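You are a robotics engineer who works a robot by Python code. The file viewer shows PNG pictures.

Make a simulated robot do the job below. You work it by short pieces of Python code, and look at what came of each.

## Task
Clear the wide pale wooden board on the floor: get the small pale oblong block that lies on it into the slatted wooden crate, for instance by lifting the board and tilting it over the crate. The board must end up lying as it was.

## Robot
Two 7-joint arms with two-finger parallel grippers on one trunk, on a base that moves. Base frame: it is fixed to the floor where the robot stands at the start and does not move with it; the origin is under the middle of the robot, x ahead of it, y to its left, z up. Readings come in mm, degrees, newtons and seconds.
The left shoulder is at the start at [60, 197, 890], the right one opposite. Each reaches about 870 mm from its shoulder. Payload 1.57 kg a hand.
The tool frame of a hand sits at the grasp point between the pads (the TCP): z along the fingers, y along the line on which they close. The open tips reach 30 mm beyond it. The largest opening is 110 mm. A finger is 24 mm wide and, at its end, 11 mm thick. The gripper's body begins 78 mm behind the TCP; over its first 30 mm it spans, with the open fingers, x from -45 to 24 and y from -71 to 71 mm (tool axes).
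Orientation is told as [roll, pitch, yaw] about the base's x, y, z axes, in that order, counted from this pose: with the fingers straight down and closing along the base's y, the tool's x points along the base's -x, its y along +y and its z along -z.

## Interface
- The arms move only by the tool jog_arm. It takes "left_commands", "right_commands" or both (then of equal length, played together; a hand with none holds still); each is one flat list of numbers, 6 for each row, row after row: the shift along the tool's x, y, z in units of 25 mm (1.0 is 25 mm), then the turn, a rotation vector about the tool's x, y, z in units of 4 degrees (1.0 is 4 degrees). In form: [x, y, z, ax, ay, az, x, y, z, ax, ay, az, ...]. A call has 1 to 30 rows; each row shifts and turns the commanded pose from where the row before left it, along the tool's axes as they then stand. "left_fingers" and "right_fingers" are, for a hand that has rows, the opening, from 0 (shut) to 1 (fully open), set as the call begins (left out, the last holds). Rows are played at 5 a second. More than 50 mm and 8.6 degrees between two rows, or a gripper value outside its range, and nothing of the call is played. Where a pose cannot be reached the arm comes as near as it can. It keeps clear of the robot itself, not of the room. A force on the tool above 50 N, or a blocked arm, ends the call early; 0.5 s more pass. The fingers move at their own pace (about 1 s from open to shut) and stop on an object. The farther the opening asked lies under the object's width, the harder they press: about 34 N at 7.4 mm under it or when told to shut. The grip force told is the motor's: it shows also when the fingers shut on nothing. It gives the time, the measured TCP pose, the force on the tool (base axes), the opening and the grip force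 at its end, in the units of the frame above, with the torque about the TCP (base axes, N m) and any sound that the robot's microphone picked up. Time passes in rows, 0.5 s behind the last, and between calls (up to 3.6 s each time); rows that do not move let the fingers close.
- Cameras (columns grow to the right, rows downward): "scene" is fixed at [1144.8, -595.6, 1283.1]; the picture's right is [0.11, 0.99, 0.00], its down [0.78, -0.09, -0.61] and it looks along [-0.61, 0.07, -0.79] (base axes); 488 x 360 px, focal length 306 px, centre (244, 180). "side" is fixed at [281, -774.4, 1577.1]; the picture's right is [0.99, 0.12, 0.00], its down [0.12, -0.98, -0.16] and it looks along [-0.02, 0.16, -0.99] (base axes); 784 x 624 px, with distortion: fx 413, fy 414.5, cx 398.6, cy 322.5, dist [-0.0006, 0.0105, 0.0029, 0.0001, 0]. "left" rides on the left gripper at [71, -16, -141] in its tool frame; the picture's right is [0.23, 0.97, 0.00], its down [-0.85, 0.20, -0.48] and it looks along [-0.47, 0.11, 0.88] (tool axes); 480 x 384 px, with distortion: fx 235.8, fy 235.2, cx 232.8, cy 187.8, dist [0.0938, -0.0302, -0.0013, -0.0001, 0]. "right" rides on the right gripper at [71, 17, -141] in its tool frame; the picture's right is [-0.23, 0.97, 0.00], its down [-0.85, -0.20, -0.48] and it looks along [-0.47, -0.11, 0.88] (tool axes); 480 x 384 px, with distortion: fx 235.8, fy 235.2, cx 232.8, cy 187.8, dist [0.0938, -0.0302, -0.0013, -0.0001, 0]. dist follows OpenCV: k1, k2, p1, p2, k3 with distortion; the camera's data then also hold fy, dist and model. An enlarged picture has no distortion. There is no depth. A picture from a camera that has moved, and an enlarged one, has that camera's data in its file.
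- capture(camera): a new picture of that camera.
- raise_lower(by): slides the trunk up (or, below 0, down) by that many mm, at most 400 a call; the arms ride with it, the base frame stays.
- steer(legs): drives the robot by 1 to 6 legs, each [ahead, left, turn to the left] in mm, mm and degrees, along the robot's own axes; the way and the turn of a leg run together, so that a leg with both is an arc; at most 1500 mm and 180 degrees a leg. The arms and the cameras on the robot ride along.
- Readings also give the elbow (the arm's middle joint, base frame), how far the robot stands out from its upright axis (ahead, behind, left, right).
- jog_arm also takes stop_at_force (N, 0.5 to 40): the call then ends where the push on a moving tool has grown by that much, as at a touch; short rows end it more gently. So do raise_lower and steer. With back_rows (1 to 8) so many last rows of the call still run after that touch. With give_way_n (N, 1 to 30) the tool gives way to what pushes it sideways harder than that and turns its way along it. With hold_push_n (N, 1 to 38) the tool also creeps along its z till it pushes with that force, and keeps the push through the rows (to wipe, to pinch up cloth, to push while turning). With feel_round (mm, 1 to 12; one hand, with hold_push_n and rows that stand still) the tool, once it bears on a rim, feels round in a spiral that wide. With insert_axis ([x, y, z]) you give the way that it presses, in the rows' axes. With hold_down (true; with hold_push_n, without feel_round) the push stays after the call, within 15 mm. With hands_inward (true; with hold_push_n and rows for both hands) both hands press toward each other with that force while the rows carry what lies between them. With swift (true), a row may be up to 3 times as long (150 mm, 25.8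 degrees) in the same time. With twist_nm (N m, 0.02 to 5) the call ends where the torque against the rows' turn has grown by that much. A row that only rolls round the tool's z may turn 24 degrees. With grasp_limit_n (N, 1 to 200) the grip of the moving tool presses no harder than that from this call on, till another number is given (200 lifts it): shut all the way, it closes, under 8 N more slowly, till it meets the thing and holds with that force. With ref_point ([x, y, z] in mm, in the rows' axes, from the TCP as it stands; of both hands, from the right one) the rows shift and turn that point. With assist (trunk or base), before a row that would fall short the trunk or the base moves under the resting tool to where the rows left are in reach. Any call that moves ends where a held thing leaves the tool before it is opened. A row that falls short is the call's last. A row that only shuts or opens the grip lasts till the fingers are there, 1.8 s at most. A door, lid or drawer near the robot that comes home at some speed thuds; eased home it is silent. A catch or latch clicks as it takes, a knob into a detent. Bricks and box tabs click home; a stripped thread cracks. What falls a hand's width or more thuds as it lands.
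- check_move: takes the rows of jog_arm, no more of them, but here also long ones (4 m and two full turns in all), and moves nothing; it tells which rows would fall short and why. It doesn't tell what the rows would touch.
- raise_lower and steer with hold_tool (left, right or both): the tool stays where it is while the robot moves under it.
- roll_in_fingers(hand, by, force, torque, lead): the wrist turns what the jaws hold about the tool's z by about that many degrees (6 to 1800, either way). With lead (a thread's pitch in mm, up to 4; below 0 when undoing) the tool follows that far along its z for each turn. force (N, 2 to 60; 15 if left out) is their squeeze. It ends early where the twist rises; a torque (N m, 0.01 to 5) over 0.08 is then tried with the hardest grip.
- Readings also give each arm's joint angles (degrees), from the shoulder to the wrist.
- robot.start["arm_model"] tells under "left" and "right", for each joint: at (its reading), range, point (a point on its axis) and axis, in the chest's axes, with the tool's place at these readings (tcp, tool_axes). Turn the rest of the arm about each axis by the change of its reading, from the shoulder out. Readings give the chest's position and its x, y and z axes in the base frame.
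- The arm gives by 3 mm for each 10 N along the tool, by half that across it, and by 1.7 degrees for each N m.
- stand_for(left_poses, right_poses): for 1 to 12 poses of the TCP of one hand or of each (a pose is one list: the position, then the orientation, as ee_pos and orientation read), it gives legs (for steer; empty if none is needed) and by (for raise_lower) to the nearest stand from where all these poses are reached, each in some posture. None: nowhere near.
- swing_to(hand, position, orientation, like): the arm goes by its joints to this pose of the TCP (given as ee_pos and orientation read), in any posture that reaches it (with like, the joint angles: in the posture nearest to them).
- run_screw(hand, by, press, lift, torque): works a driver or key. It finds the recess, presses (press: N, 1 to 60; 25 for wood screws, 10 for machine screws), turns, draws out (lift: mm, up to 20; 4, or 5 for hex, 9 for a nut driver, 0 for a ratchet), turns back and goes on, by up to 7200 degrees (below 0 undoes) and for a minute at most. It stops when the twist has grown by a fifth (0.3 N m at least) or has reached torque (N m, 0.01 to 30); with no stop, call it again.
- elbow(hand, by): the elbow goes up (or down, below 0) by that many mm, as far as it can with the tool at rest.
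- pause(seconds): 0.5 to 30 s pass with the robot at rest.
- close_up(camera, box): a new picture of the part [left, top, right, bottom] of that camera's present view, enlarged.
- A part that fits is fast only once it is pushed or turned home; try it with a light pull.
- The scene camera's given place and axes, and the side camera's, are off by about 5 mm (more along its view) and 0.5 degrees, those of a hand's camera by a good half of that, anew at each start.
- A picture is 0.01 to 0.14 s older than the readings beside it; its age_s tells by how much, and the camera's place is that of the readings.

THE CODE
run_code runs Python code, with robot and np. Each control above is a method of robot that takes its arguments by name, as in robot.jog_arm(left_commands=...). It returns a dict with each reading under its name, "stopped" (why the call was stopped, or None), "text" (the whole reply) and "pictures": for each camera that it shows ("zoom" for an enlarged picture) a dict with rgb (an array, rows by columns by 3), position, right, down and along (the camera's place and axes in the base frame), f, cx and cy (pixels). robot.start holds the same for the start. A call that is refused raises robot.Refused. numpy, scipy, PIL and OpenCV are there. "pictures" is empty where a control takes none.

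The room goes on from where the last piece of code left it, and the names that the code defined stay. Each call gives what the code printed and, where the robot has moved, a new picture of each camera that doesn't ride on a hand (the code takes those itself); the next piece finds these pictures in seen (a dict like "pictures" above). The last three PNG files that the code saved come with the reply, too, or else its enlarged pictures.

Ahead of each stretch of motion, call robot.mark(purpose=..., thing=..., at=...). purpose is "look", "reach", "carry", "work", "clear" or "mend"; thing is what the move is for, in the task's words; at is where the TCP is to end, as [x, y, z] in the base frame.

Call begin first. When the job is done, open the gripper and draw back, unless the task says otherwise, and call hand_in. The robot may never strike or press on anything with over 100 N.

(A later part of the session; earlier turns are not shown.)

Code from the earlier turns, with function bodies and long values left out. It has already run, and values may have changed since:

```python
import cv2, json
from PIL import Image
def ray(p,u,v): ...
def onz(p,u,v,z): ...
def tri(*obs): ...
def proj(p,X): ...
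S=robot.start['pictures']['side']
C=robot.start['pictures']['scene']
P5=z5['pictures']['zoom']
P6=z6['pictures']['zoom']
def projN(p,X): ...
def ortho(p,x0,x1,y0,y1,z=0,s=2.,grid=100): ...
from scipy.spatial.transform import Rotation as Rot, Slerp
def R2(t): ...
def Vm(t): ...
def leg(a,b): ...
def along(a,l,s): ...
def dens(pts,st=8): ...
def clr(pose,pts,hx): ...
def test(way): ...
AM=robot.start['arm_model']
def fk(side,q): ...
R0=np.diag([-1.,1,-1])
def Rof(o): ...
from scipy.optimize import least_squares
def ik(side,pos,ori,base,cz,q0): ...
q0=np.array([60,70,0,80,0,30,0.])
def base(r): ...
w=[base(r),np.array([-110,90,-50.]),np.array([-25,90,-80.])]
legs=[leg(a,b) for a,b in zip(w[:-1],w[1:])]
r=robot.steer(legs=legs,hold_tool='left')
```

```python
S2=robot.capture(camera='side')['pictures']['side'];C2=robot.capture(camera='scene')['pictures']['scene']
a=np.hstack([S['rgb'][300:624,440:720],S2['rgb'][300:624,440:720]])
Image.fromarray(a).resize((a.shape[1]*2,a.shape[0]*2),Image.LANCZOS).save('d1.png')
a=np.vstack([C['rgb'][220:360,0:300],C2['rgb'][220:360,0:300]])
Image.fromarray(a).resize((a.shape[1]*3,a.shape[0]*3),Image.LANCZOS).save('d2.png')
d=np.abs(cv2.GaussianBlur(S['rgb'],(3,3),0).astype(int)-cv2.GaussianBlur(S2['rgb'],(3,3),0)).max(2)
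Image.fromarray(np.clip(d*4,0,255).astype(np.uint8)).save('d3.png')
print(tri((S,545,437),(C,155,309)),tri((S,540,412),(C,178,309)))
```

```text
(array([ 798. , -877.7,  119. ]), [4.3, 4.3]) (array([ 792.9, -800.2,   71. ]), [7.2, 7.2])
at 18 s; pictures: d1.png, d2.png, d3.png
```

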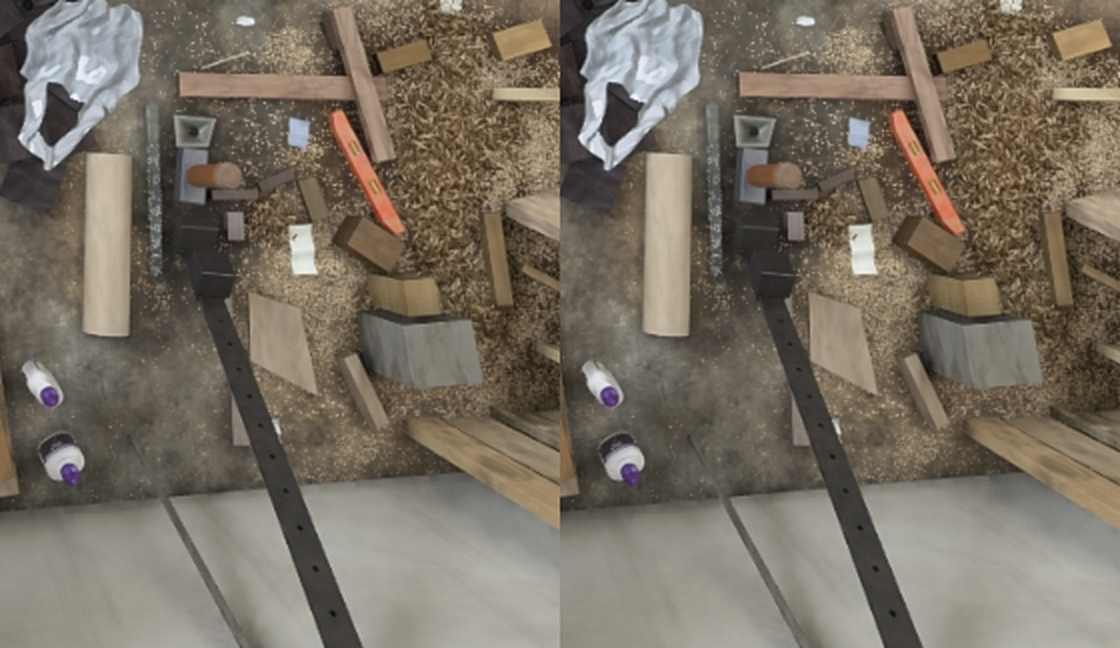

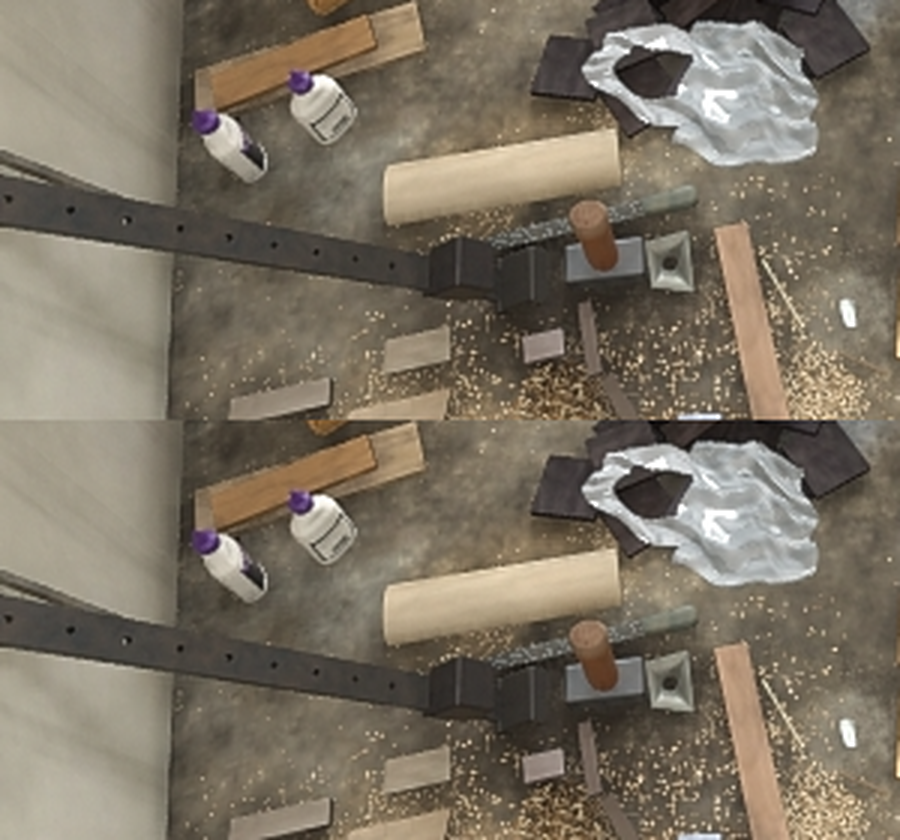

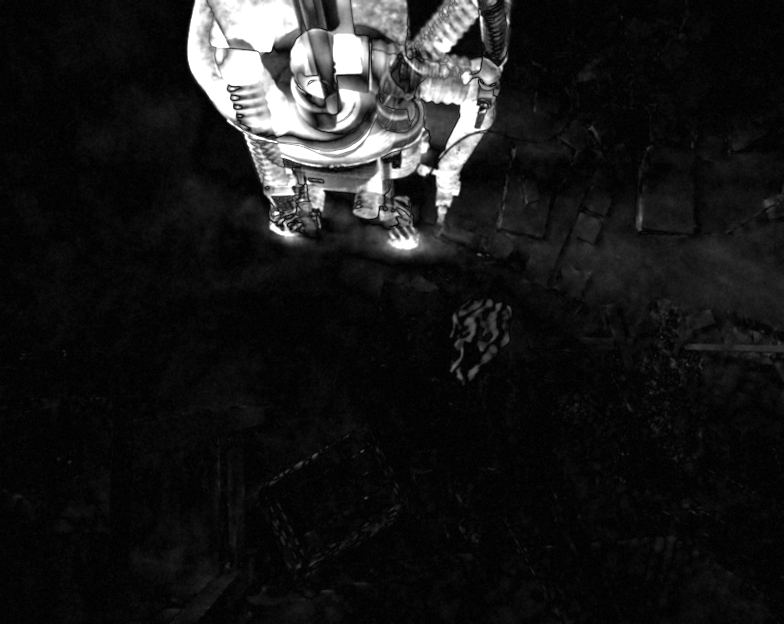

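```python
def pose(r,side='left'):return np.array(r[side+'_ee_pos'],float),Rof(r[side+'_orientation'])
def rows_from(p0,R0_,poses):
    out=[];p,R=p0,R0_
    for q,Q in poses:
        out+=list(R.T@(q-p)/25)+list(np.degrees(Rot.from_matrix(R.T@Q).as_rotvec())/4);p,R=q,Q
    return [float(x) for x in out]
def ease(n):
    t=np.arange(1,n+1)/n;return 0.35*t+0.65*(0.5-0.5*np.cos(np.pi*t))
def bez(ctrl,s):
    c=[np.array(x,float) for x in ctrl]
    while len(c)>1:c=[a*(1-s)+b*s for a,b in zip(c[:-1],c[1:])]
    return c[0]
def path(r,ctrl,ori,n,side='left'):
    p,R=pose(r,side);sl=Slerp([0,1],Rot.from_matrix([R,Rof(ori)]))
    return rows_from(p,R,[(bez([p]+ctrl,s),sl(min(s,1)).as_matrix()) for s in ease(n)])
rows=path(r,[[690,72,200],[708,58,125]],[0,0,-78],14)
print(np.abs(np.array(rows).reshape(-1,6)).max(0))
c=robot.check_move(left_commands=rows);print(c['text'])
```

```text
[1.46678668e+00 7.44099282e-01 4.09358344e-01 3.92157616e-04
 3.70006715e-03 1.89529029e+00]
every row is in reach
at 18 s; pictures: scene, side
```

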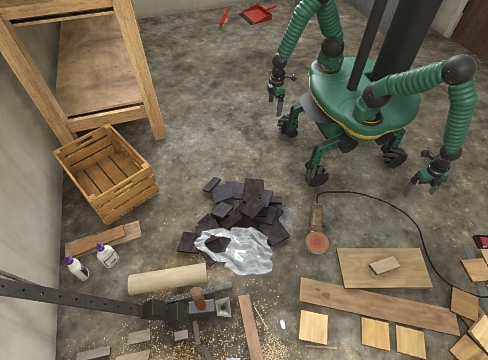

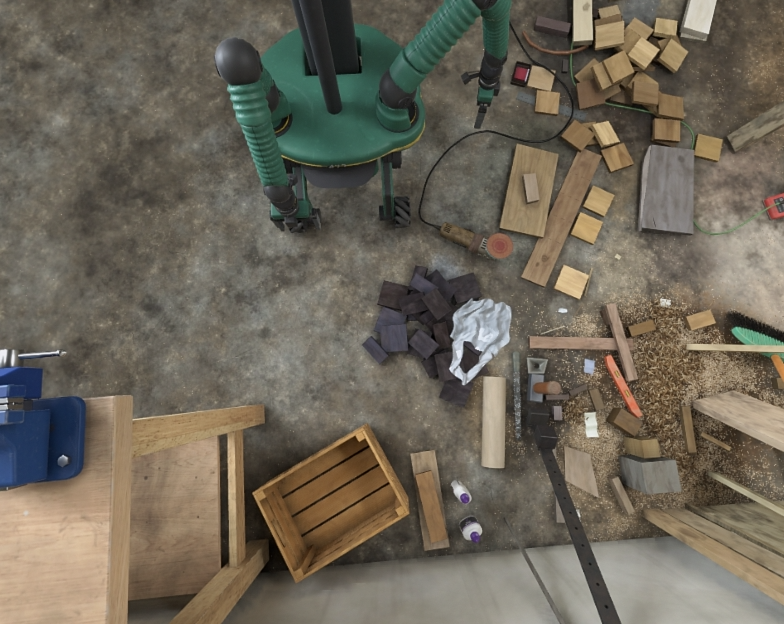

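```python
L1=robot.capture(camera='left')['pictures']['left']
robot.mark(purpose='reach',thing='small pale oblong block',at=[708,58,60])
r=robot.jog_arm(left_commands=rows,left_fingers=0.75)
print(r['text'])
L2=robot.capture(camera='left')['pictures']['left']
print({a:b for a,b in L2.items() if a!='rgb'})
Image.fromarray(L2['rgb']).resize((1440,1152),Image.LANCZOS).save('l2.png')
Q1=robot.close_up(camera='scene',box=[340,200,460,300])['pictures']['zoom']
Image.fromarray(Q1['rgb']).resize((976,720),Image.LANCZOS).save('q1.png')
Q2=robot.close_up(camera='side',box=[480,120,600,230])['pictures']['zoom']
Image.fromarray(Q2['rgb']).save('q2.png')
```

```text
time_s: 21.8
left_ee_pos: [706.8, 57.2, 129.0]
left_orientation: [0.0, 0.1, -78.0]
left_ft_force: [0.1, 0.2, -0.1]
left_ft_torque: [-0.01, -0.02, -0.03]
left_grip_width: 82.9
left_grasp_force: 0.1
left_joint angles: [83.8, 71.1, 6.7, 69.6, -9.9, 39.7, -71.7]
left_elbow: [480.8, 73.6, 589.0]
right_ee_pos: [-112.1, -282.3, 277.2]
right_orientation: [-0.1, 0.2, -80.4]
right_ft_force: [-0.8, 0.5, -0.5]
right_ft_torque: [0.0, -0.01, -0.01]
right_grip_width: 110.1
right_grasp_force: 0.0
right_joint angles: [-20.9, 22.2, -12.1, 136.7, 12.4, 22.0, -1.8]
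right_elbow: [-143.0, -134.7, 796.4]
left joints allow a turn about the tool's z of: [120.0, -280.0]
trunk travel left (down, up): [-17.0, 973.0]
robot x, y, heading: [-28.2, 87.1, -80.3]
stands out: [396.0, 324.0, 777.0, 301.0]
chest position: [-26.6, 87.1, 520.4]
chest axes: [[0.1685, -0.9857, -0.0011], [0.9857, 0.1685, -0.0023], [0.0024, -0.0007, 1.0]]
{'position': array([675.2, 125.4, 269.4]), 'right': array([0.9055, 0.4242, 0.0012]), 'down': array([ 0.3722, -0.7957,  0.4777]), 'along': array([ 0.2035, -0.4322, -0.8785]), 'f': 235.8, 'cx': 232.8, 'cy': 187.8, 'fy': 235.2, 'dist': array([ 0.0938, -0.0302, -0.0013, -0.0001,  0.    ]), 'model': 'radial', 'age_s': 0.025}
at 22 s; pictures: scene, side, l2.png, q1.png, q2.png
```

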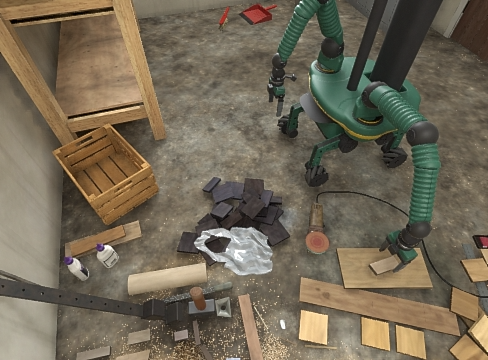

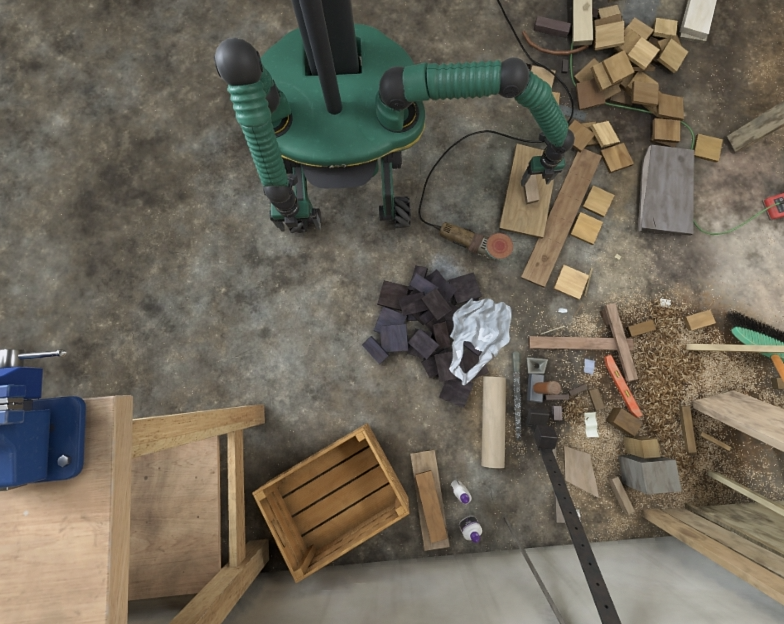

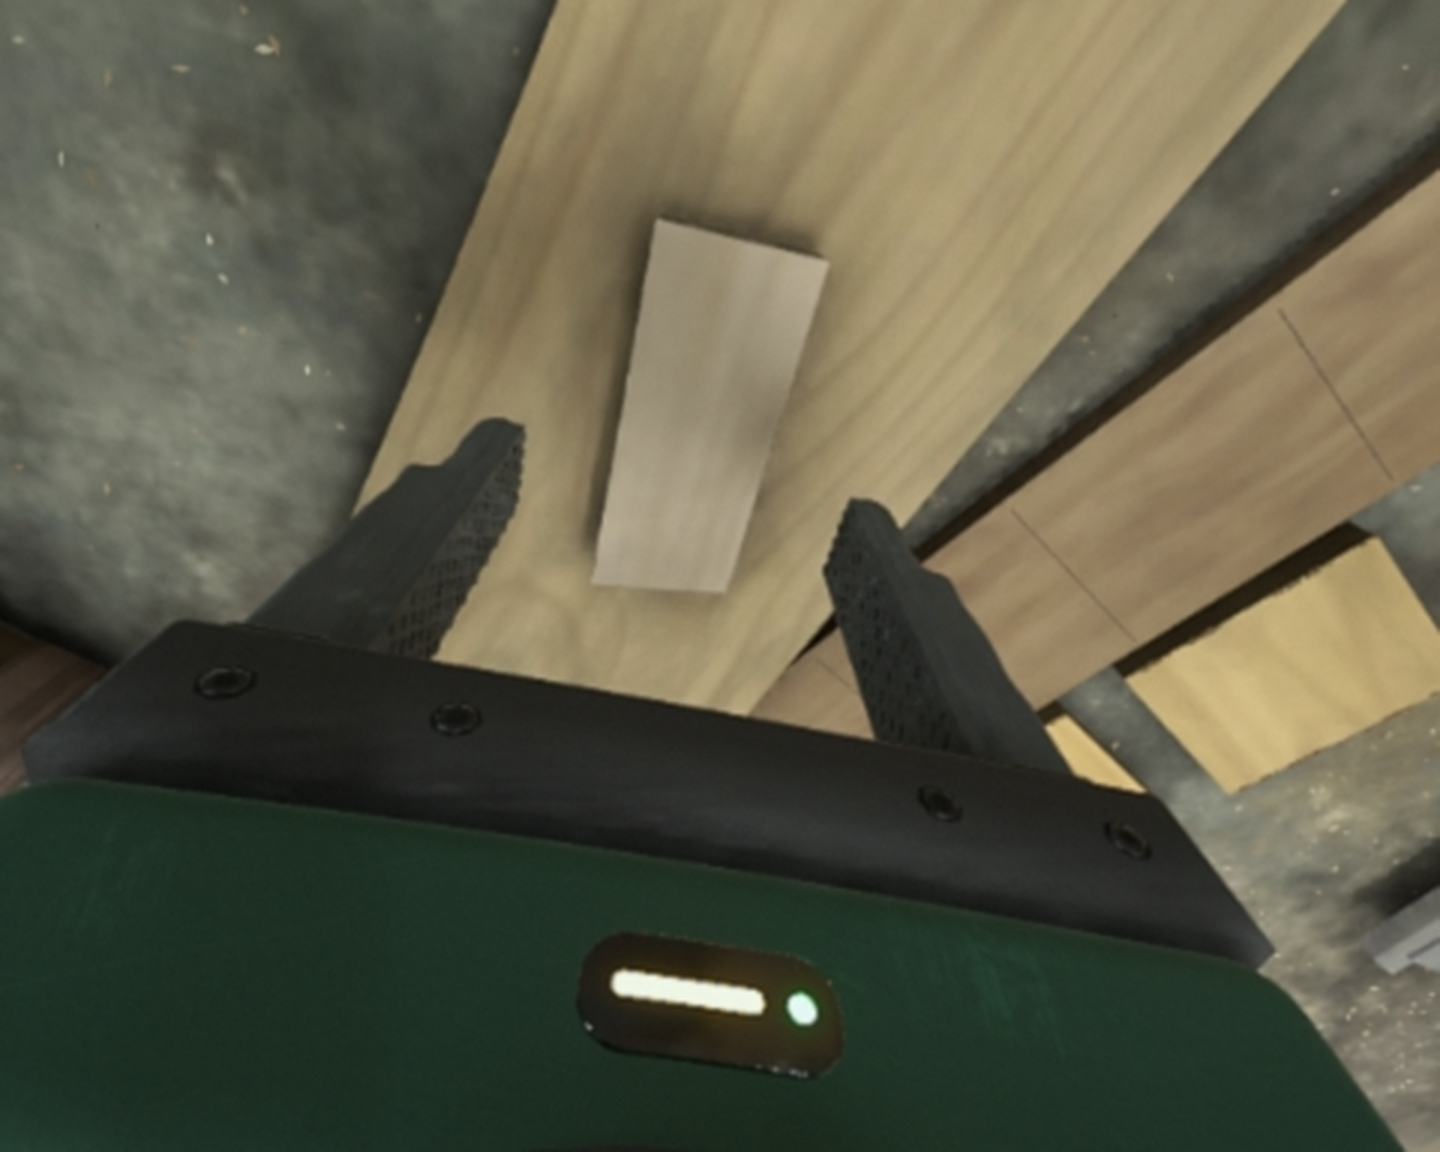

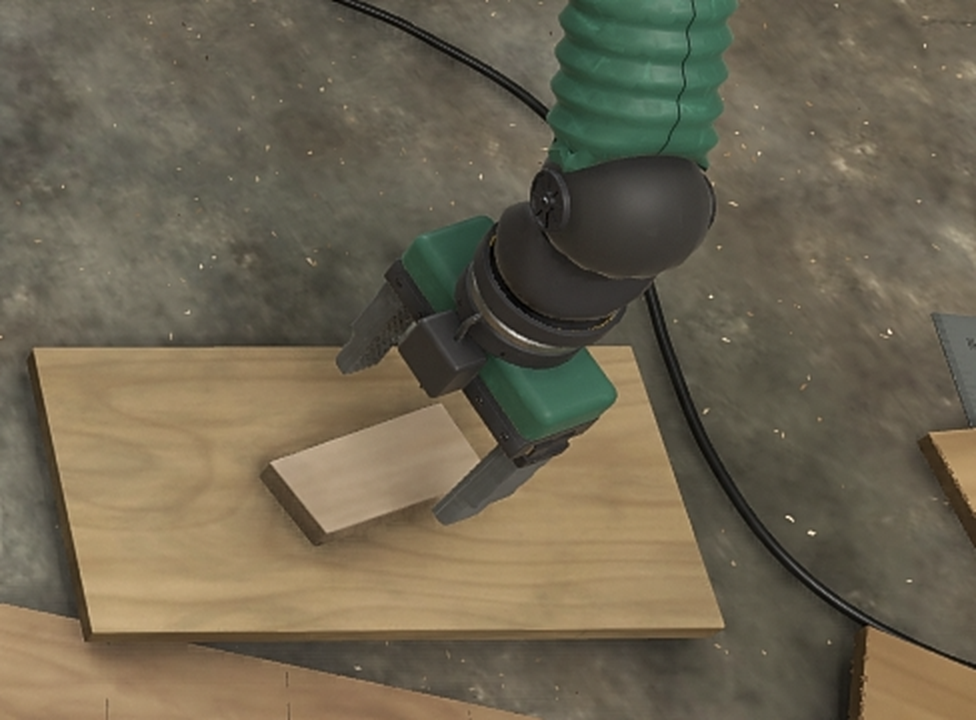

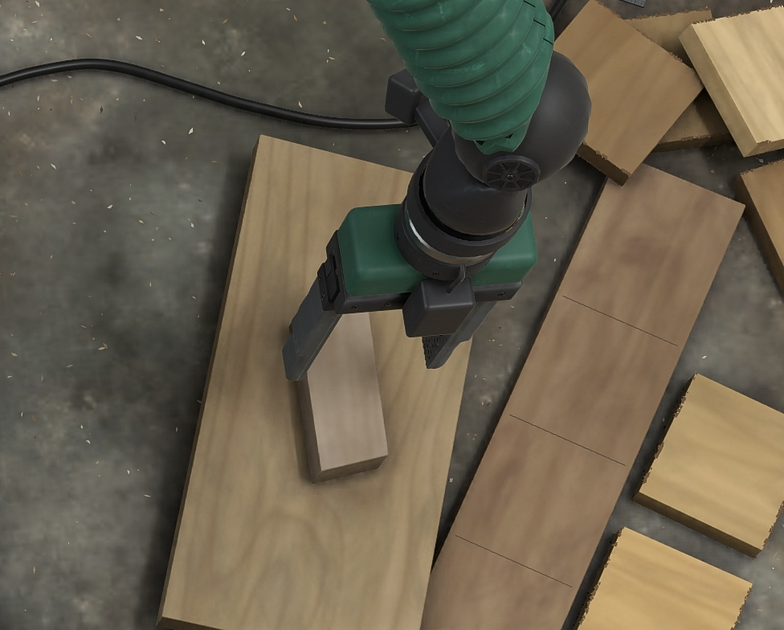

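```python
p,R=pose(r)
errs=[]
for a,b,l in [((345,375),(299,379),(-9,-41.5,30)),((434,513),(428,368),(-9,41.5,30)),((336,361),(287,379),(-9,-50,30)),((443,526),(440,367),(-9,50,30))]:
    X,e=tri((Q1,a[0]/2,a[1]/2),(Q2,*b));T=p+R@l;errs.append(X-T);print(X,e,T.round(1),(X-T).round(1), proj(Q1,T)*2,proj(Q2,T))
print(np.mean(errs,0))
cs=[(657,218),(829,262),(724,592),(591,583)]
ex=[((302,132),(311,87)),((471,117),(368,169)),((521,483),(186,234)),((359,521),(123,153))]
for c_,(a,b) in zip(cs,ex):
    u,v=(c_[0]+.5)/3-.5,(c_[1]+.5)/3-.5
    print(tri((L2,u,v),(P5,*a),(P6,*b)),tri((L2,u,v),(P5,*a))[0],tri((L2,u,v),(P6,*b))[0])
for z in (40,45,50,55,60):
    X=np.array([onz(L2,(u+.5)/3-.5,(v+.5)/3-.5,z) for u,v in cs])
    X5=np.array([onz(P5,*a,z) for a,b in ex]);X6=np.array([onz(P6,*b,z) for a,b in ex])
    f=lambda X:np.linalg.norm(X-np.roll(X,1,0),axis=1).round(1)
    d=X[0]+X[1]-X[2]-X[3]
    print(z,X.mean(0).round(1),f(X),f(X5),f(X6),np.degrees(np.arctan2(d[1],d[0])).round(1))
for l in [(9,-41.5,30),(9,41.5,30),(-9,41.5,30)]:print(proj(L2,p+R@l)*3+1)
```

```text
[666.7  36.5  95.6] [7.2, 7.2] [668.1  39.8  99. ] [-1.4 -3.3 -3.4] [365.97463598 369.72668638] [301.06857349 383.29244131]
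[751.7  53.9  96.4] [7.4, 7.4] [749.3  57.1  99. ] [ 2.4 -3.2 -2.6] [452.92796816 502.01074332] [423.91432037 372.77771295]
[658.3  34.2  97.2] [7.5, 7.5] [659.8  38.1  99. ] [-1.5 -3.9 -1.8] [357.44210584 356.74595666] [288.47749709 384.37014853]
[759.5  55.5  96.7] [7.2, 7.2] [757.6  58.8  99. ] [ 1.9 -3.3 -2.3] [462.22298535 516.1514617 ] [436.48443059 371.70180028]
[ 0.38968386 -3.42290066 -2.50933774]
(array([671.9, 110.1,  52.2]), [2.3, 7.7, 8.1]) [670.6 111.3  65.3] [668.8 109.5  37.3]
(array([719.4, 120.8,  51.5]), [1.8, 7.6, 7.5]) [716.4 121.1  65.7] [718.4 119.7  40.7]
(array([741.2,  12. ,  51.3]), [2.7, 7.7, 7.0]) [738.4  15.7  59.9] [740.9   7.9  43.8]
(array([696.3,  -4.7,  52.3]), [2.3, 7.3, 7.1]) [ 6.95e+02 -4.00e-01  5.98e+01] [695.1  -8.9  44.4]
40 [706.5  56.2  40. ] [124.4  51.7 117.2  49.9] [118.9  48.9 111.9  47.9] [117.   48.8 111.3  49. ] 101.4
45 [705.8  57.7  45. ] [121.7  50.5 114.6  48.8] [118.5  48.7 111.5  47.7] [116.5  48.6 110.9  48.8] 101.4
50 [705.1  59.2  50. ] [119.   49.4 112.1  47.8] [118.1  48.6 111.2  47.6] [116.1  48.4 110.4  48.6] 101.4
55 [704.4  60.7  55. ] [116.2  48.3 109.5  46.7] [117.7  48.4 110.8  47.4] [115.6  48.2 110.   48.4] 101.4
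60 [703.8  62.2  60. ] [113.5  47.2 107.   45.6] [117.3  48.2 110.4  47.3] [115.1  48.  109.5  48.2] 101.4
[542.63384557 438.25483232]
[859.8782416  507.61417281]
[837.73760106 566.26126919]
at 22 s; pictures: none, as the robot has not moved
```

```python
robot.mark(purpose='reach',thing='small pale oblong block',at=[705.5,60,67])
r=robot.jog_arm(left_commands=path(r,[[705.5,60,67]],[0,0,-78.6],8),stop_at_force=6)
def brief(r):
    print({k:r[k] for k in r if k in('stopped','time_s','left_ee_pos','left_orientation','left_ft_force','left_ft_torque','left_grip_width','left_grasp_force','left_joint angles','robot x, y, heading','right_ee_pos') or 'sound' in k})
brief(r)
Q1=robot.close_up(camera='scene',box=[350,230,430,290])['pictures']['zoom']
Image.fromarray(Q1['rgb']).resize((976,720),Image.LANCZOS).save('q1.png')
Q2=robot.close_up(camera='side',box=[500,160,570,215])['pictures']['zoom']
Image.fromarray(Q2['rgb']).save('q2.png')
L3=robot.capture(camera='left')['pictures']['left']
Image.fromarray(L3['rgb']).resize((1440,1152),Image.LANCZOS).save('l2.png')
```

```text
{'stopped': None, 'time_s': 24.9, 'left_ee_pos': [706.3, 61.9, 65.9], 'left_orientation': [0.3, 0.0, -78.5], 'left_ft_force': [0.2, -0.1, 0.2], 'left_ft_torque': [0.0, 0.01, 0.03], 'left_grip_width': 82.9, 'left_grasp_force': 0.1, 'left_joint angles': [83.6, 81.0, 6.3, 61.9, -10.3, 37.2, -72.6], 'right_ee_pos': [-112.1, -282.3, 277.2], 'robot x, y, heading': [-28.2, 87.1, -80.3]}
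at 25 s; pictures: scene, side, q1.png, q2.png, l2.png
```

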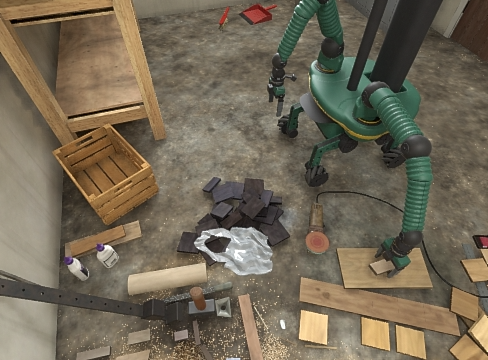

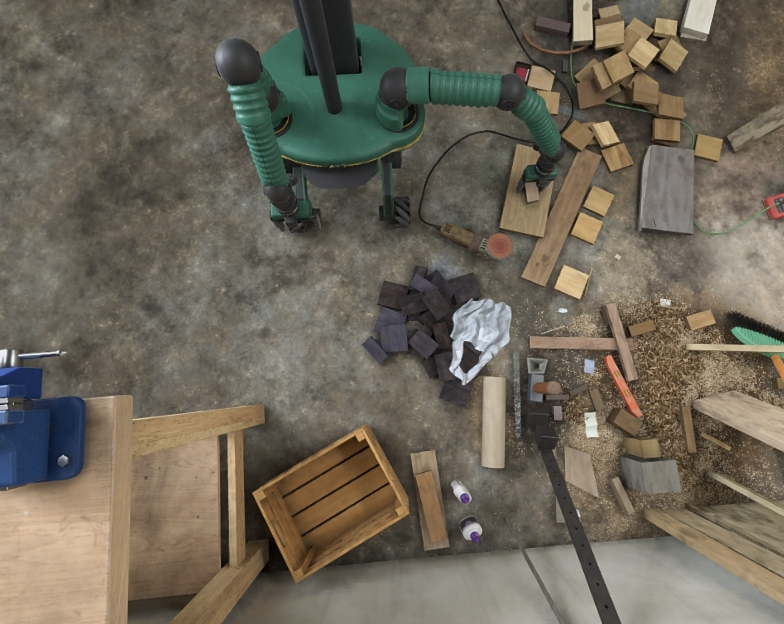

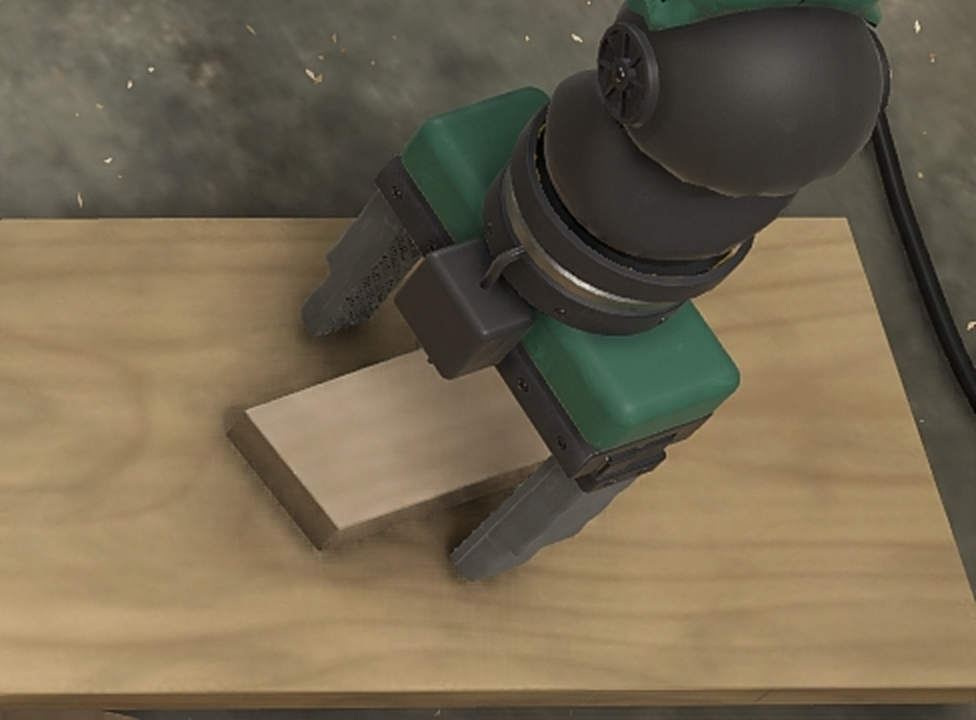

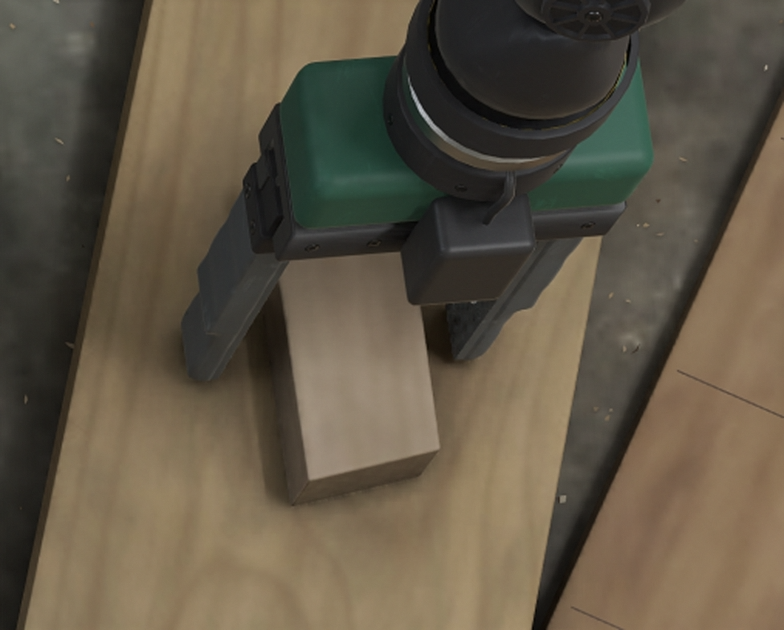

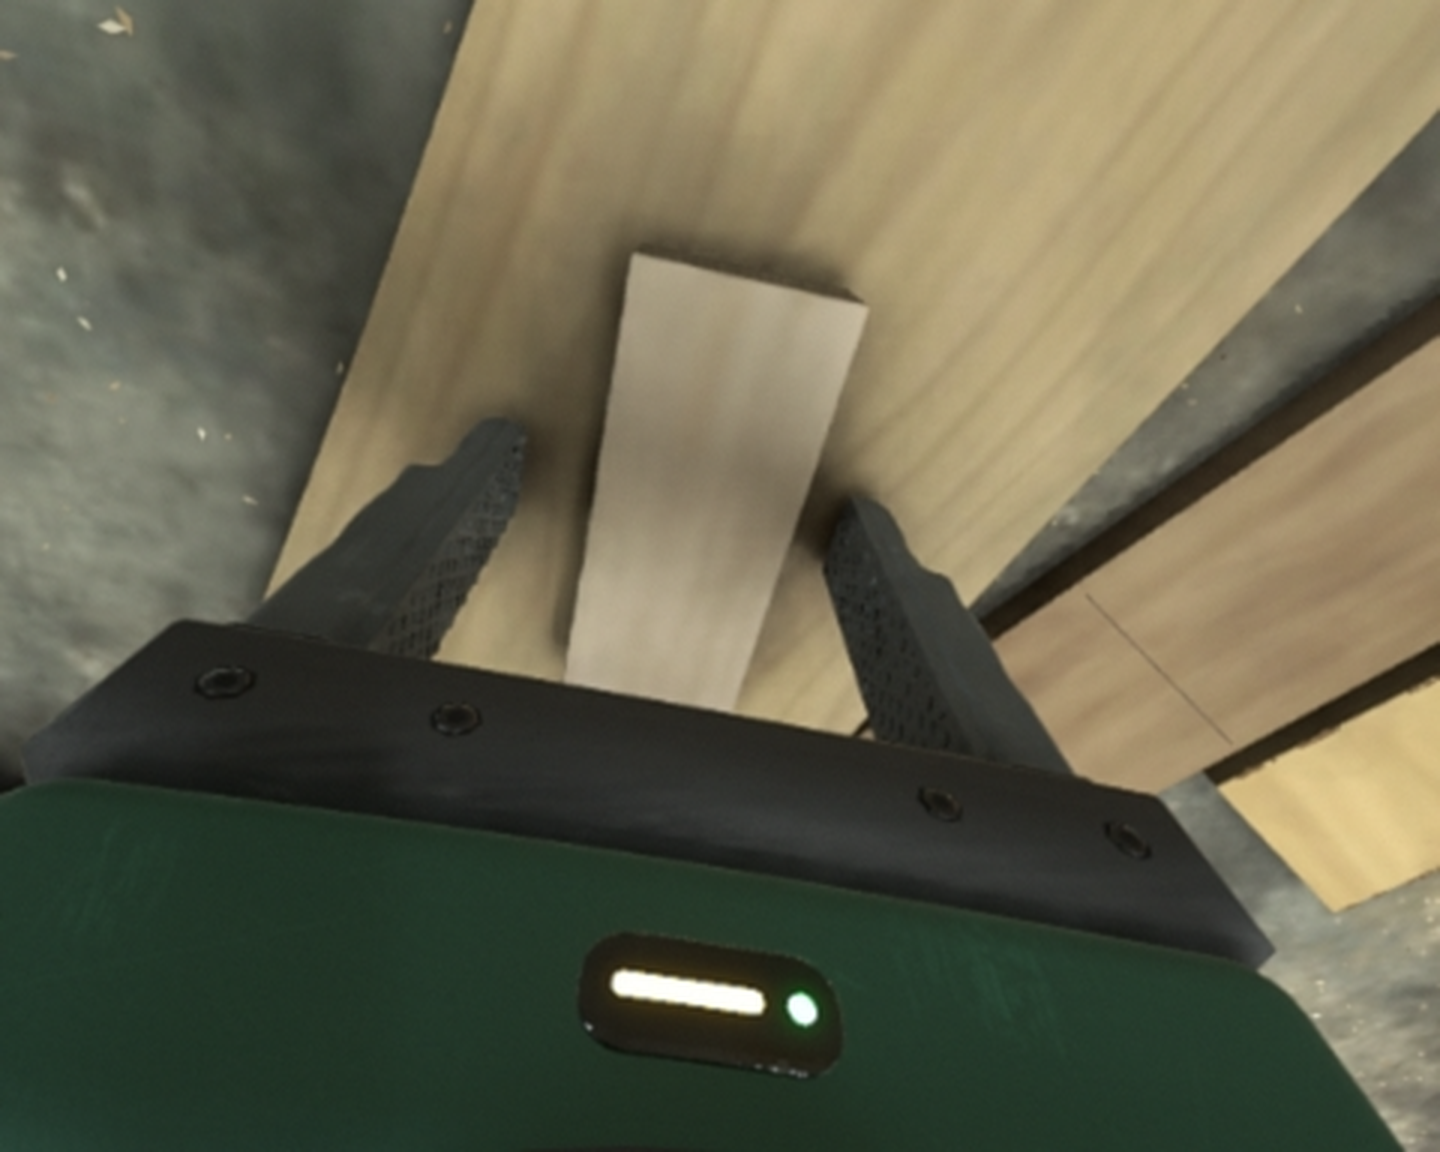

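```python
r=robot.jog_arm(left_commands=[0.]*6,left_fingers=0.0)
brief(r)
stand=np.array([-178,-525,-108.]);tgt=np.array([116,-1143.])
b=base(r);loc=R2(-stand[2])@(tgt-stand[:2]);now=b[:2]+R2(b[2])@loc;yaw=-143-stand[2]+b[2]
print(loc,now,yaw)
p,_=pose(r)
rows=path(r,[[p[0],p[1],260],[700,-60,325],[now[0],now[1],325]],[0,0,yaw],22)
print(np.round(np.linalg.norm(np.array(rows).reshape(-1,6)[:,:3],axis=1)*25))
print(robot.check_move(left_commands=rows)['text'])
print(test([b,(-145,-90,-92),stand]))
```

```text
{'stopped': None, 'time_s': 26.1, 'left_ee_pos': [706.4, 62.0, 66.4], 'left_orientation': [0.0, -0.1, -78.5], 'left_ft_force': [0.5, 0.4, 1.1], 'left_ft_torque': [0.02, 0.0, 0.02], 'left_grip_width': 47.9, 'left_grasp_force': 34.8, 'left_joint angles': [83.7, 81.1, 6.4, 61.6, -10.3, 37.6, -72.8], 'right_ee_pos': [-112.1, -282.3, 277.2], 'robot x, y, heading': [-28.2, 87.1, -80.3]}
[496.90193072 470.58311831] [ 519.37811023 -323.40969927] -115.3
[11. 14. 17. 20. 21. 23. 24. 25. 26. 27. 29. 31. 33. 34. 36. 36. 36. 35.
 32. 28. 24. 18.]
every row is in reach
[([169.2, -128.7, -11.7], {'cable': 49, 'pile': 54, 'bench': 528, 'crate': 533}), ([435.5, 43.2, -16.0], {'cable': 158, 'pile': 51, 'bench': 106, 'crate': 178})]
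at 26 s; pictures: scene, side
```

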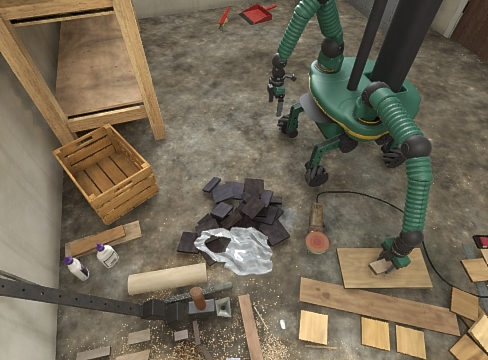

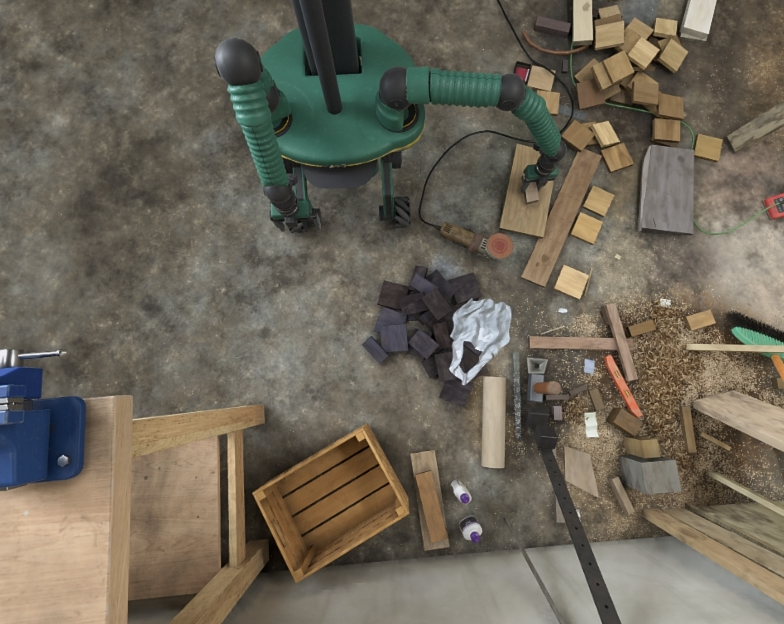

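```python
robot.mark(purpose='carry',thing='small pale oblong block',at=[116,-1143,50])
r=robot.jog_arm(left_commands=rows)
print(r['text'])
b=base(r)
def tostand(X):
    X=np.array(X,float);return np.r_[stand[:2]+R2(stand[2]-b[2])@(X[:2]-b[:2]),X[2]].round()
for k in ('right_ee_pos','right_elbow','left_elbow','left_ee_pos'):print(k,tostand(r[k]))
print('leg foot',tri((S,264,406),(C,165,138)))
for z in (780,850,920):print(z,'corner',onz(S,132,396,z).round(),'vise handle',onz(S,66,353,z).round(),'vise front',onz(S,10,349,z).round(),'jaw',onz(S,42,370,z).round())
Q1=robot.close_up(camera='scene',box=[0,0,200,150])['pictures']['zoom']
Image.fromarray(Q1['rgb']).resize((976,720),Image.LANCZOS).save('q1.png')
Q2=robot.close_up(camera='side',box=[0,320,300,600])['pictures']['zoom']
Image.fromarray(Q2['rgb']).save('q2.png')
L3=robot.capture(camera='left')['pictures']['left']
Image.fromarray(L3['rgb']).resize((960,768),Image.LANCZOS).save('l2.png')
```

```text
time_s: 30.9
left_ee_pos: [518.6, -325.2, 324.4]
left_orientation: [-0.1, -0.2, -115.4]
left_ft_force: [0.5, 0.5, -0.6]
left_ft_torque: [0.0, 0.0, 0.03]
left_grip_width: 47.9
left_grasp_force: 33.8
left_joint angles: [43.3, 45.4, 17.6, 81.1, -14.9, 55.6, -57.3]
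left_elbow: [366.6, -91.8, 716.4]
right_ee_pos: [-112.1, -282.4, 277.2]
right_orientation: [-0.1, 0.2, -80.4]
right_ft_force: [0.3, -0.2, 0.6]
right_ft_torque: [-0.03, -0.02, -0.02]
right_grip_width: 110.1
right_grasp_force: 0.1
right_joint angles: [-21.1, 22.1, -12.2, 136.8, 12.3, 22.0, -1.6]
right_elbow: [-141.6, -139.8, 795.6]
left joints allow a turn about the tool's z of: [140.0, -270.0]
trunk travel left (down, up): [-17.0, 973.0]
robot x, y, heading: [-28.2, 87.1, -80.3]
stands out: [550.0, 324.0, 530.0, 301.0]
chest position: [-26.0, 86.9, 519.9]
chest axes: [[0.1686, -0.9857, -0.0022], [0.9857, 0.1686, -0.0015], [0.0018, -0.0019, 1.0]]
right_ee_pos [-424. -813.  277.]
right_elbow [-384. -673.  796.]
left_elbow [  88. -867.  716.]
left_ee_pos [  114. -1144.   324.]
leg foot (array([-206.8, -903.5,    9.3]), [9.9, 9.9])
780 corner [-220. -846.  780.] vise handle [-363. -780.  780.] vise front [-470. -784.  780.] jaw [-400. -817.  780.]
850 corner [-176. -839.  850.] vise handle [-306. -780.  850.] vise front [-404. -784.  850.] jaw [-340. -813.  850.]
920 corner [-132. -833.  920.] vise handle [-250. -779.  920.] vise front [-338. -783.  920.] jaw [-280. -809.  920.]
at 31 s; pictures: scene, side, q1.png, q2.png, l2.png
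```

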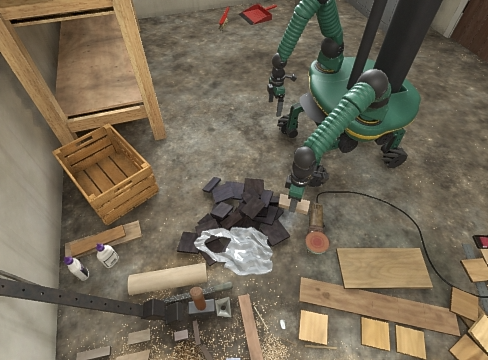

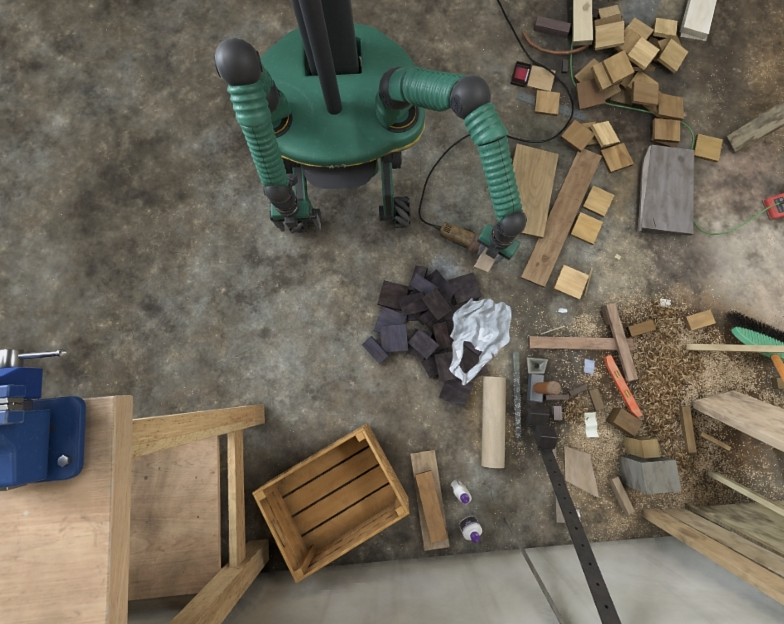

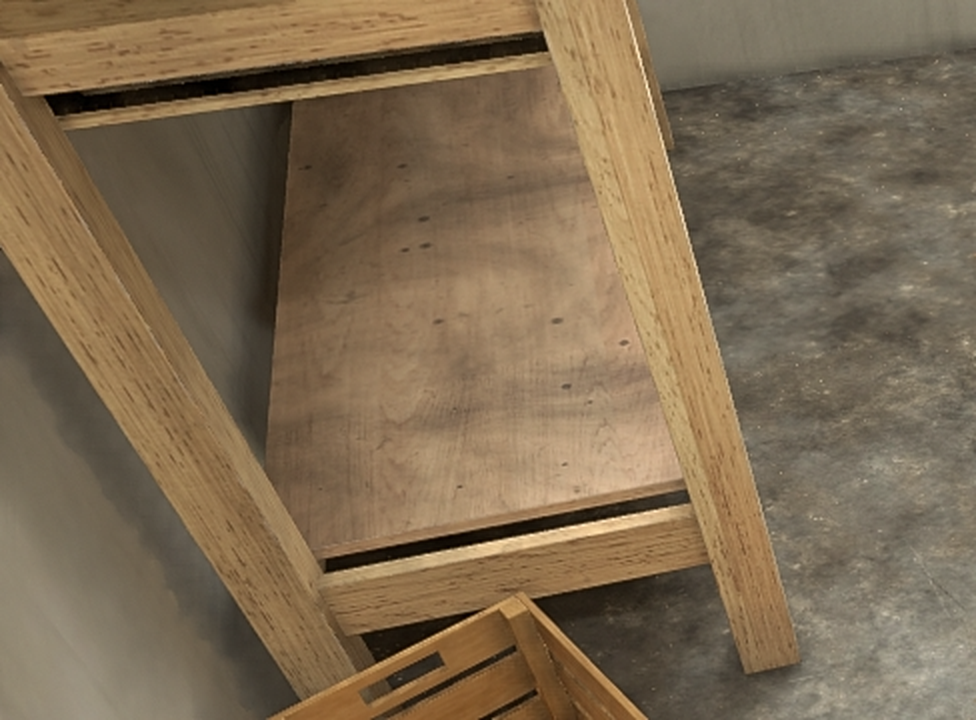

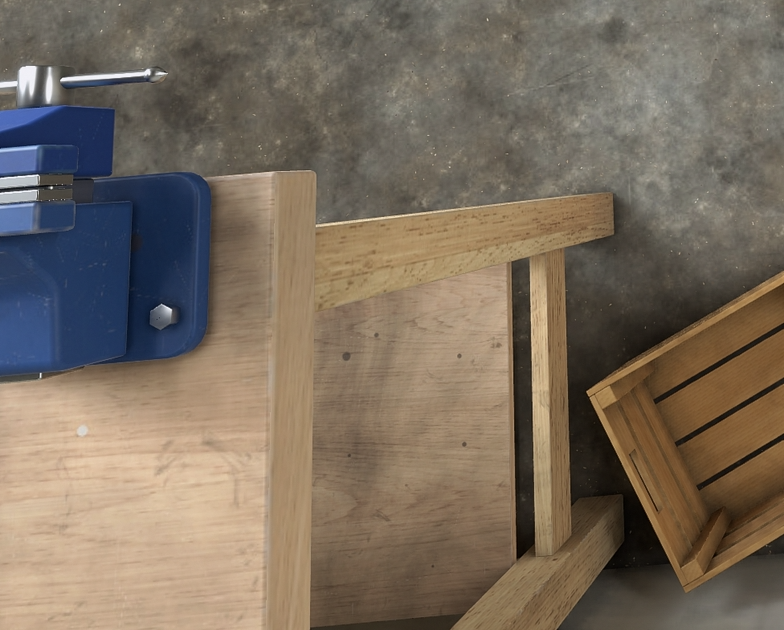

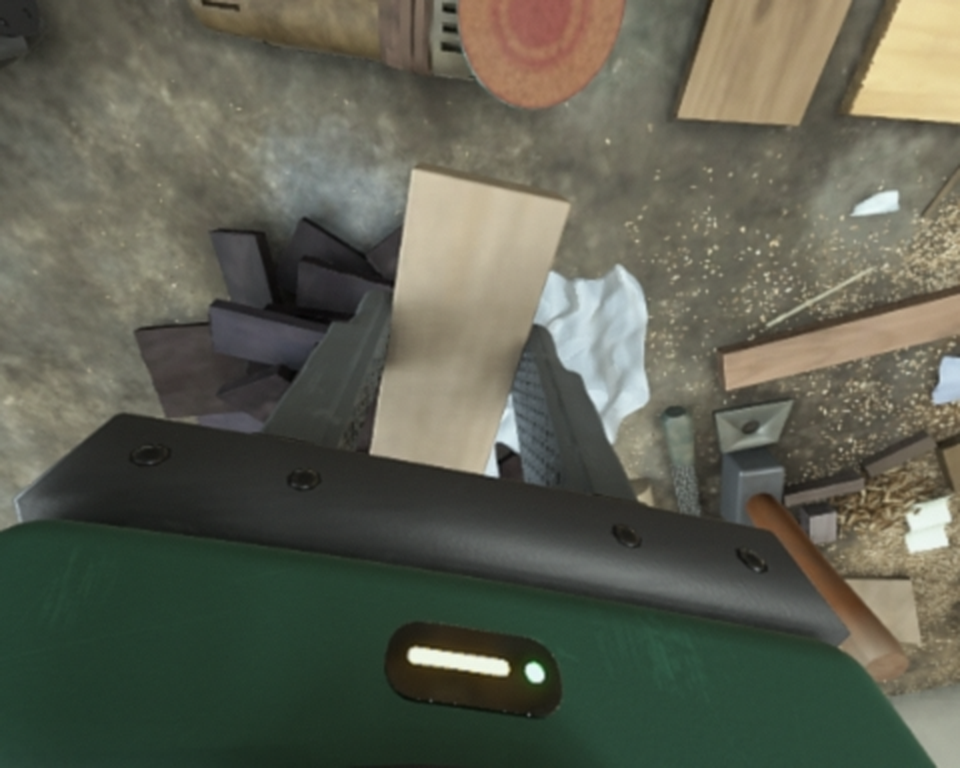

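```python
stand=np.array([-180,-517,-108.])
w=[base(r),np.array([-148,-90,-92.]),stand]
print(test(w))
legs=[leg(a,b) for a,b in zip(w[:-1],w[1:])]
robot.mark(purpose='carry',thing='small pale oblong block',at=[116,-1143,50])
r=robot.steer(legs=legs)
print(r['text'])
Q1=robot.close_up(camera='scene',box=[10,80,200,235])['pictures']['zoom']
Image.fromarray(Q1['rgb']).resize((976,720),Image.LANCZOS).save('q1.png')
Q2=robot.close_up(camera='side',box=[220,400,440,620])['pictures']['zoom']
Image.fromarray(Q2['rgb']).save('q2.png')
L4=robot.capture(camera='left')['pictures']['left']
Image.fromarray(L4['rgb']).resize((960,768),Image.LANCZOS).save('l2.png')
```

```text
[([168.9, -131.6, -11.7], {'cable': 49, 'pile': 56, 'bench': 528, 'crate': 533}), ([427.5, 42.8, -16.0], {'cable': 161, 'pile': 55, 'bench': 108, 'crate': 185})]
time_s: 34.8
left_ee_pos: [114.6, -1137.7, 325.1]
left_orientation: [0.1, 0.2, -142.7]
left_ft_force: [-0.6, -0.4, -0.7]
left_ft_torque: [-0.02, -0.01, 0.0]
left_grip_width: 47.9
left_grasp_force: 34.1
left_joint angles: [43.1, 45.2, 17.4, 81.3, -15.1, 55.6, -57.0]
left_elbow: [84.6, -863.6, 715.9]
right_ee_pos: [-425.5, -806.9, 279.1]
right_orientation: [-0.1, 0.2, -108.0]
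right_ft_force: [0.8, -0.4, 0.6]
right_ft_torque: [0.02, 0.01, 0.0]
right_grip_width: 110.1
right_grasp_force: 0.1
right_joint angles: [-21.1, 22.1, -12.2, 136.8, 12.3, 22.0, -1.6]
right_elbow: [-383.5, -663.6, 795.7]
trunk travel left (down, up): [-17.0, 973.0]
robot x, y, heading: [-183.8, -520.6, -107.6]
stands out: [550.0, 322.0, 529.0, 302.0]
chest position: [-178.3, -518.9, 520.5]
chest axes: [[-0.3084, -0.9513, -0.0019], [0.9513, -0.3083, -0.0014], [0.0007, -0.0022, 1.0]]
at 35 s; pictures: scene, side, q1.png, q2.png, l2.png
```

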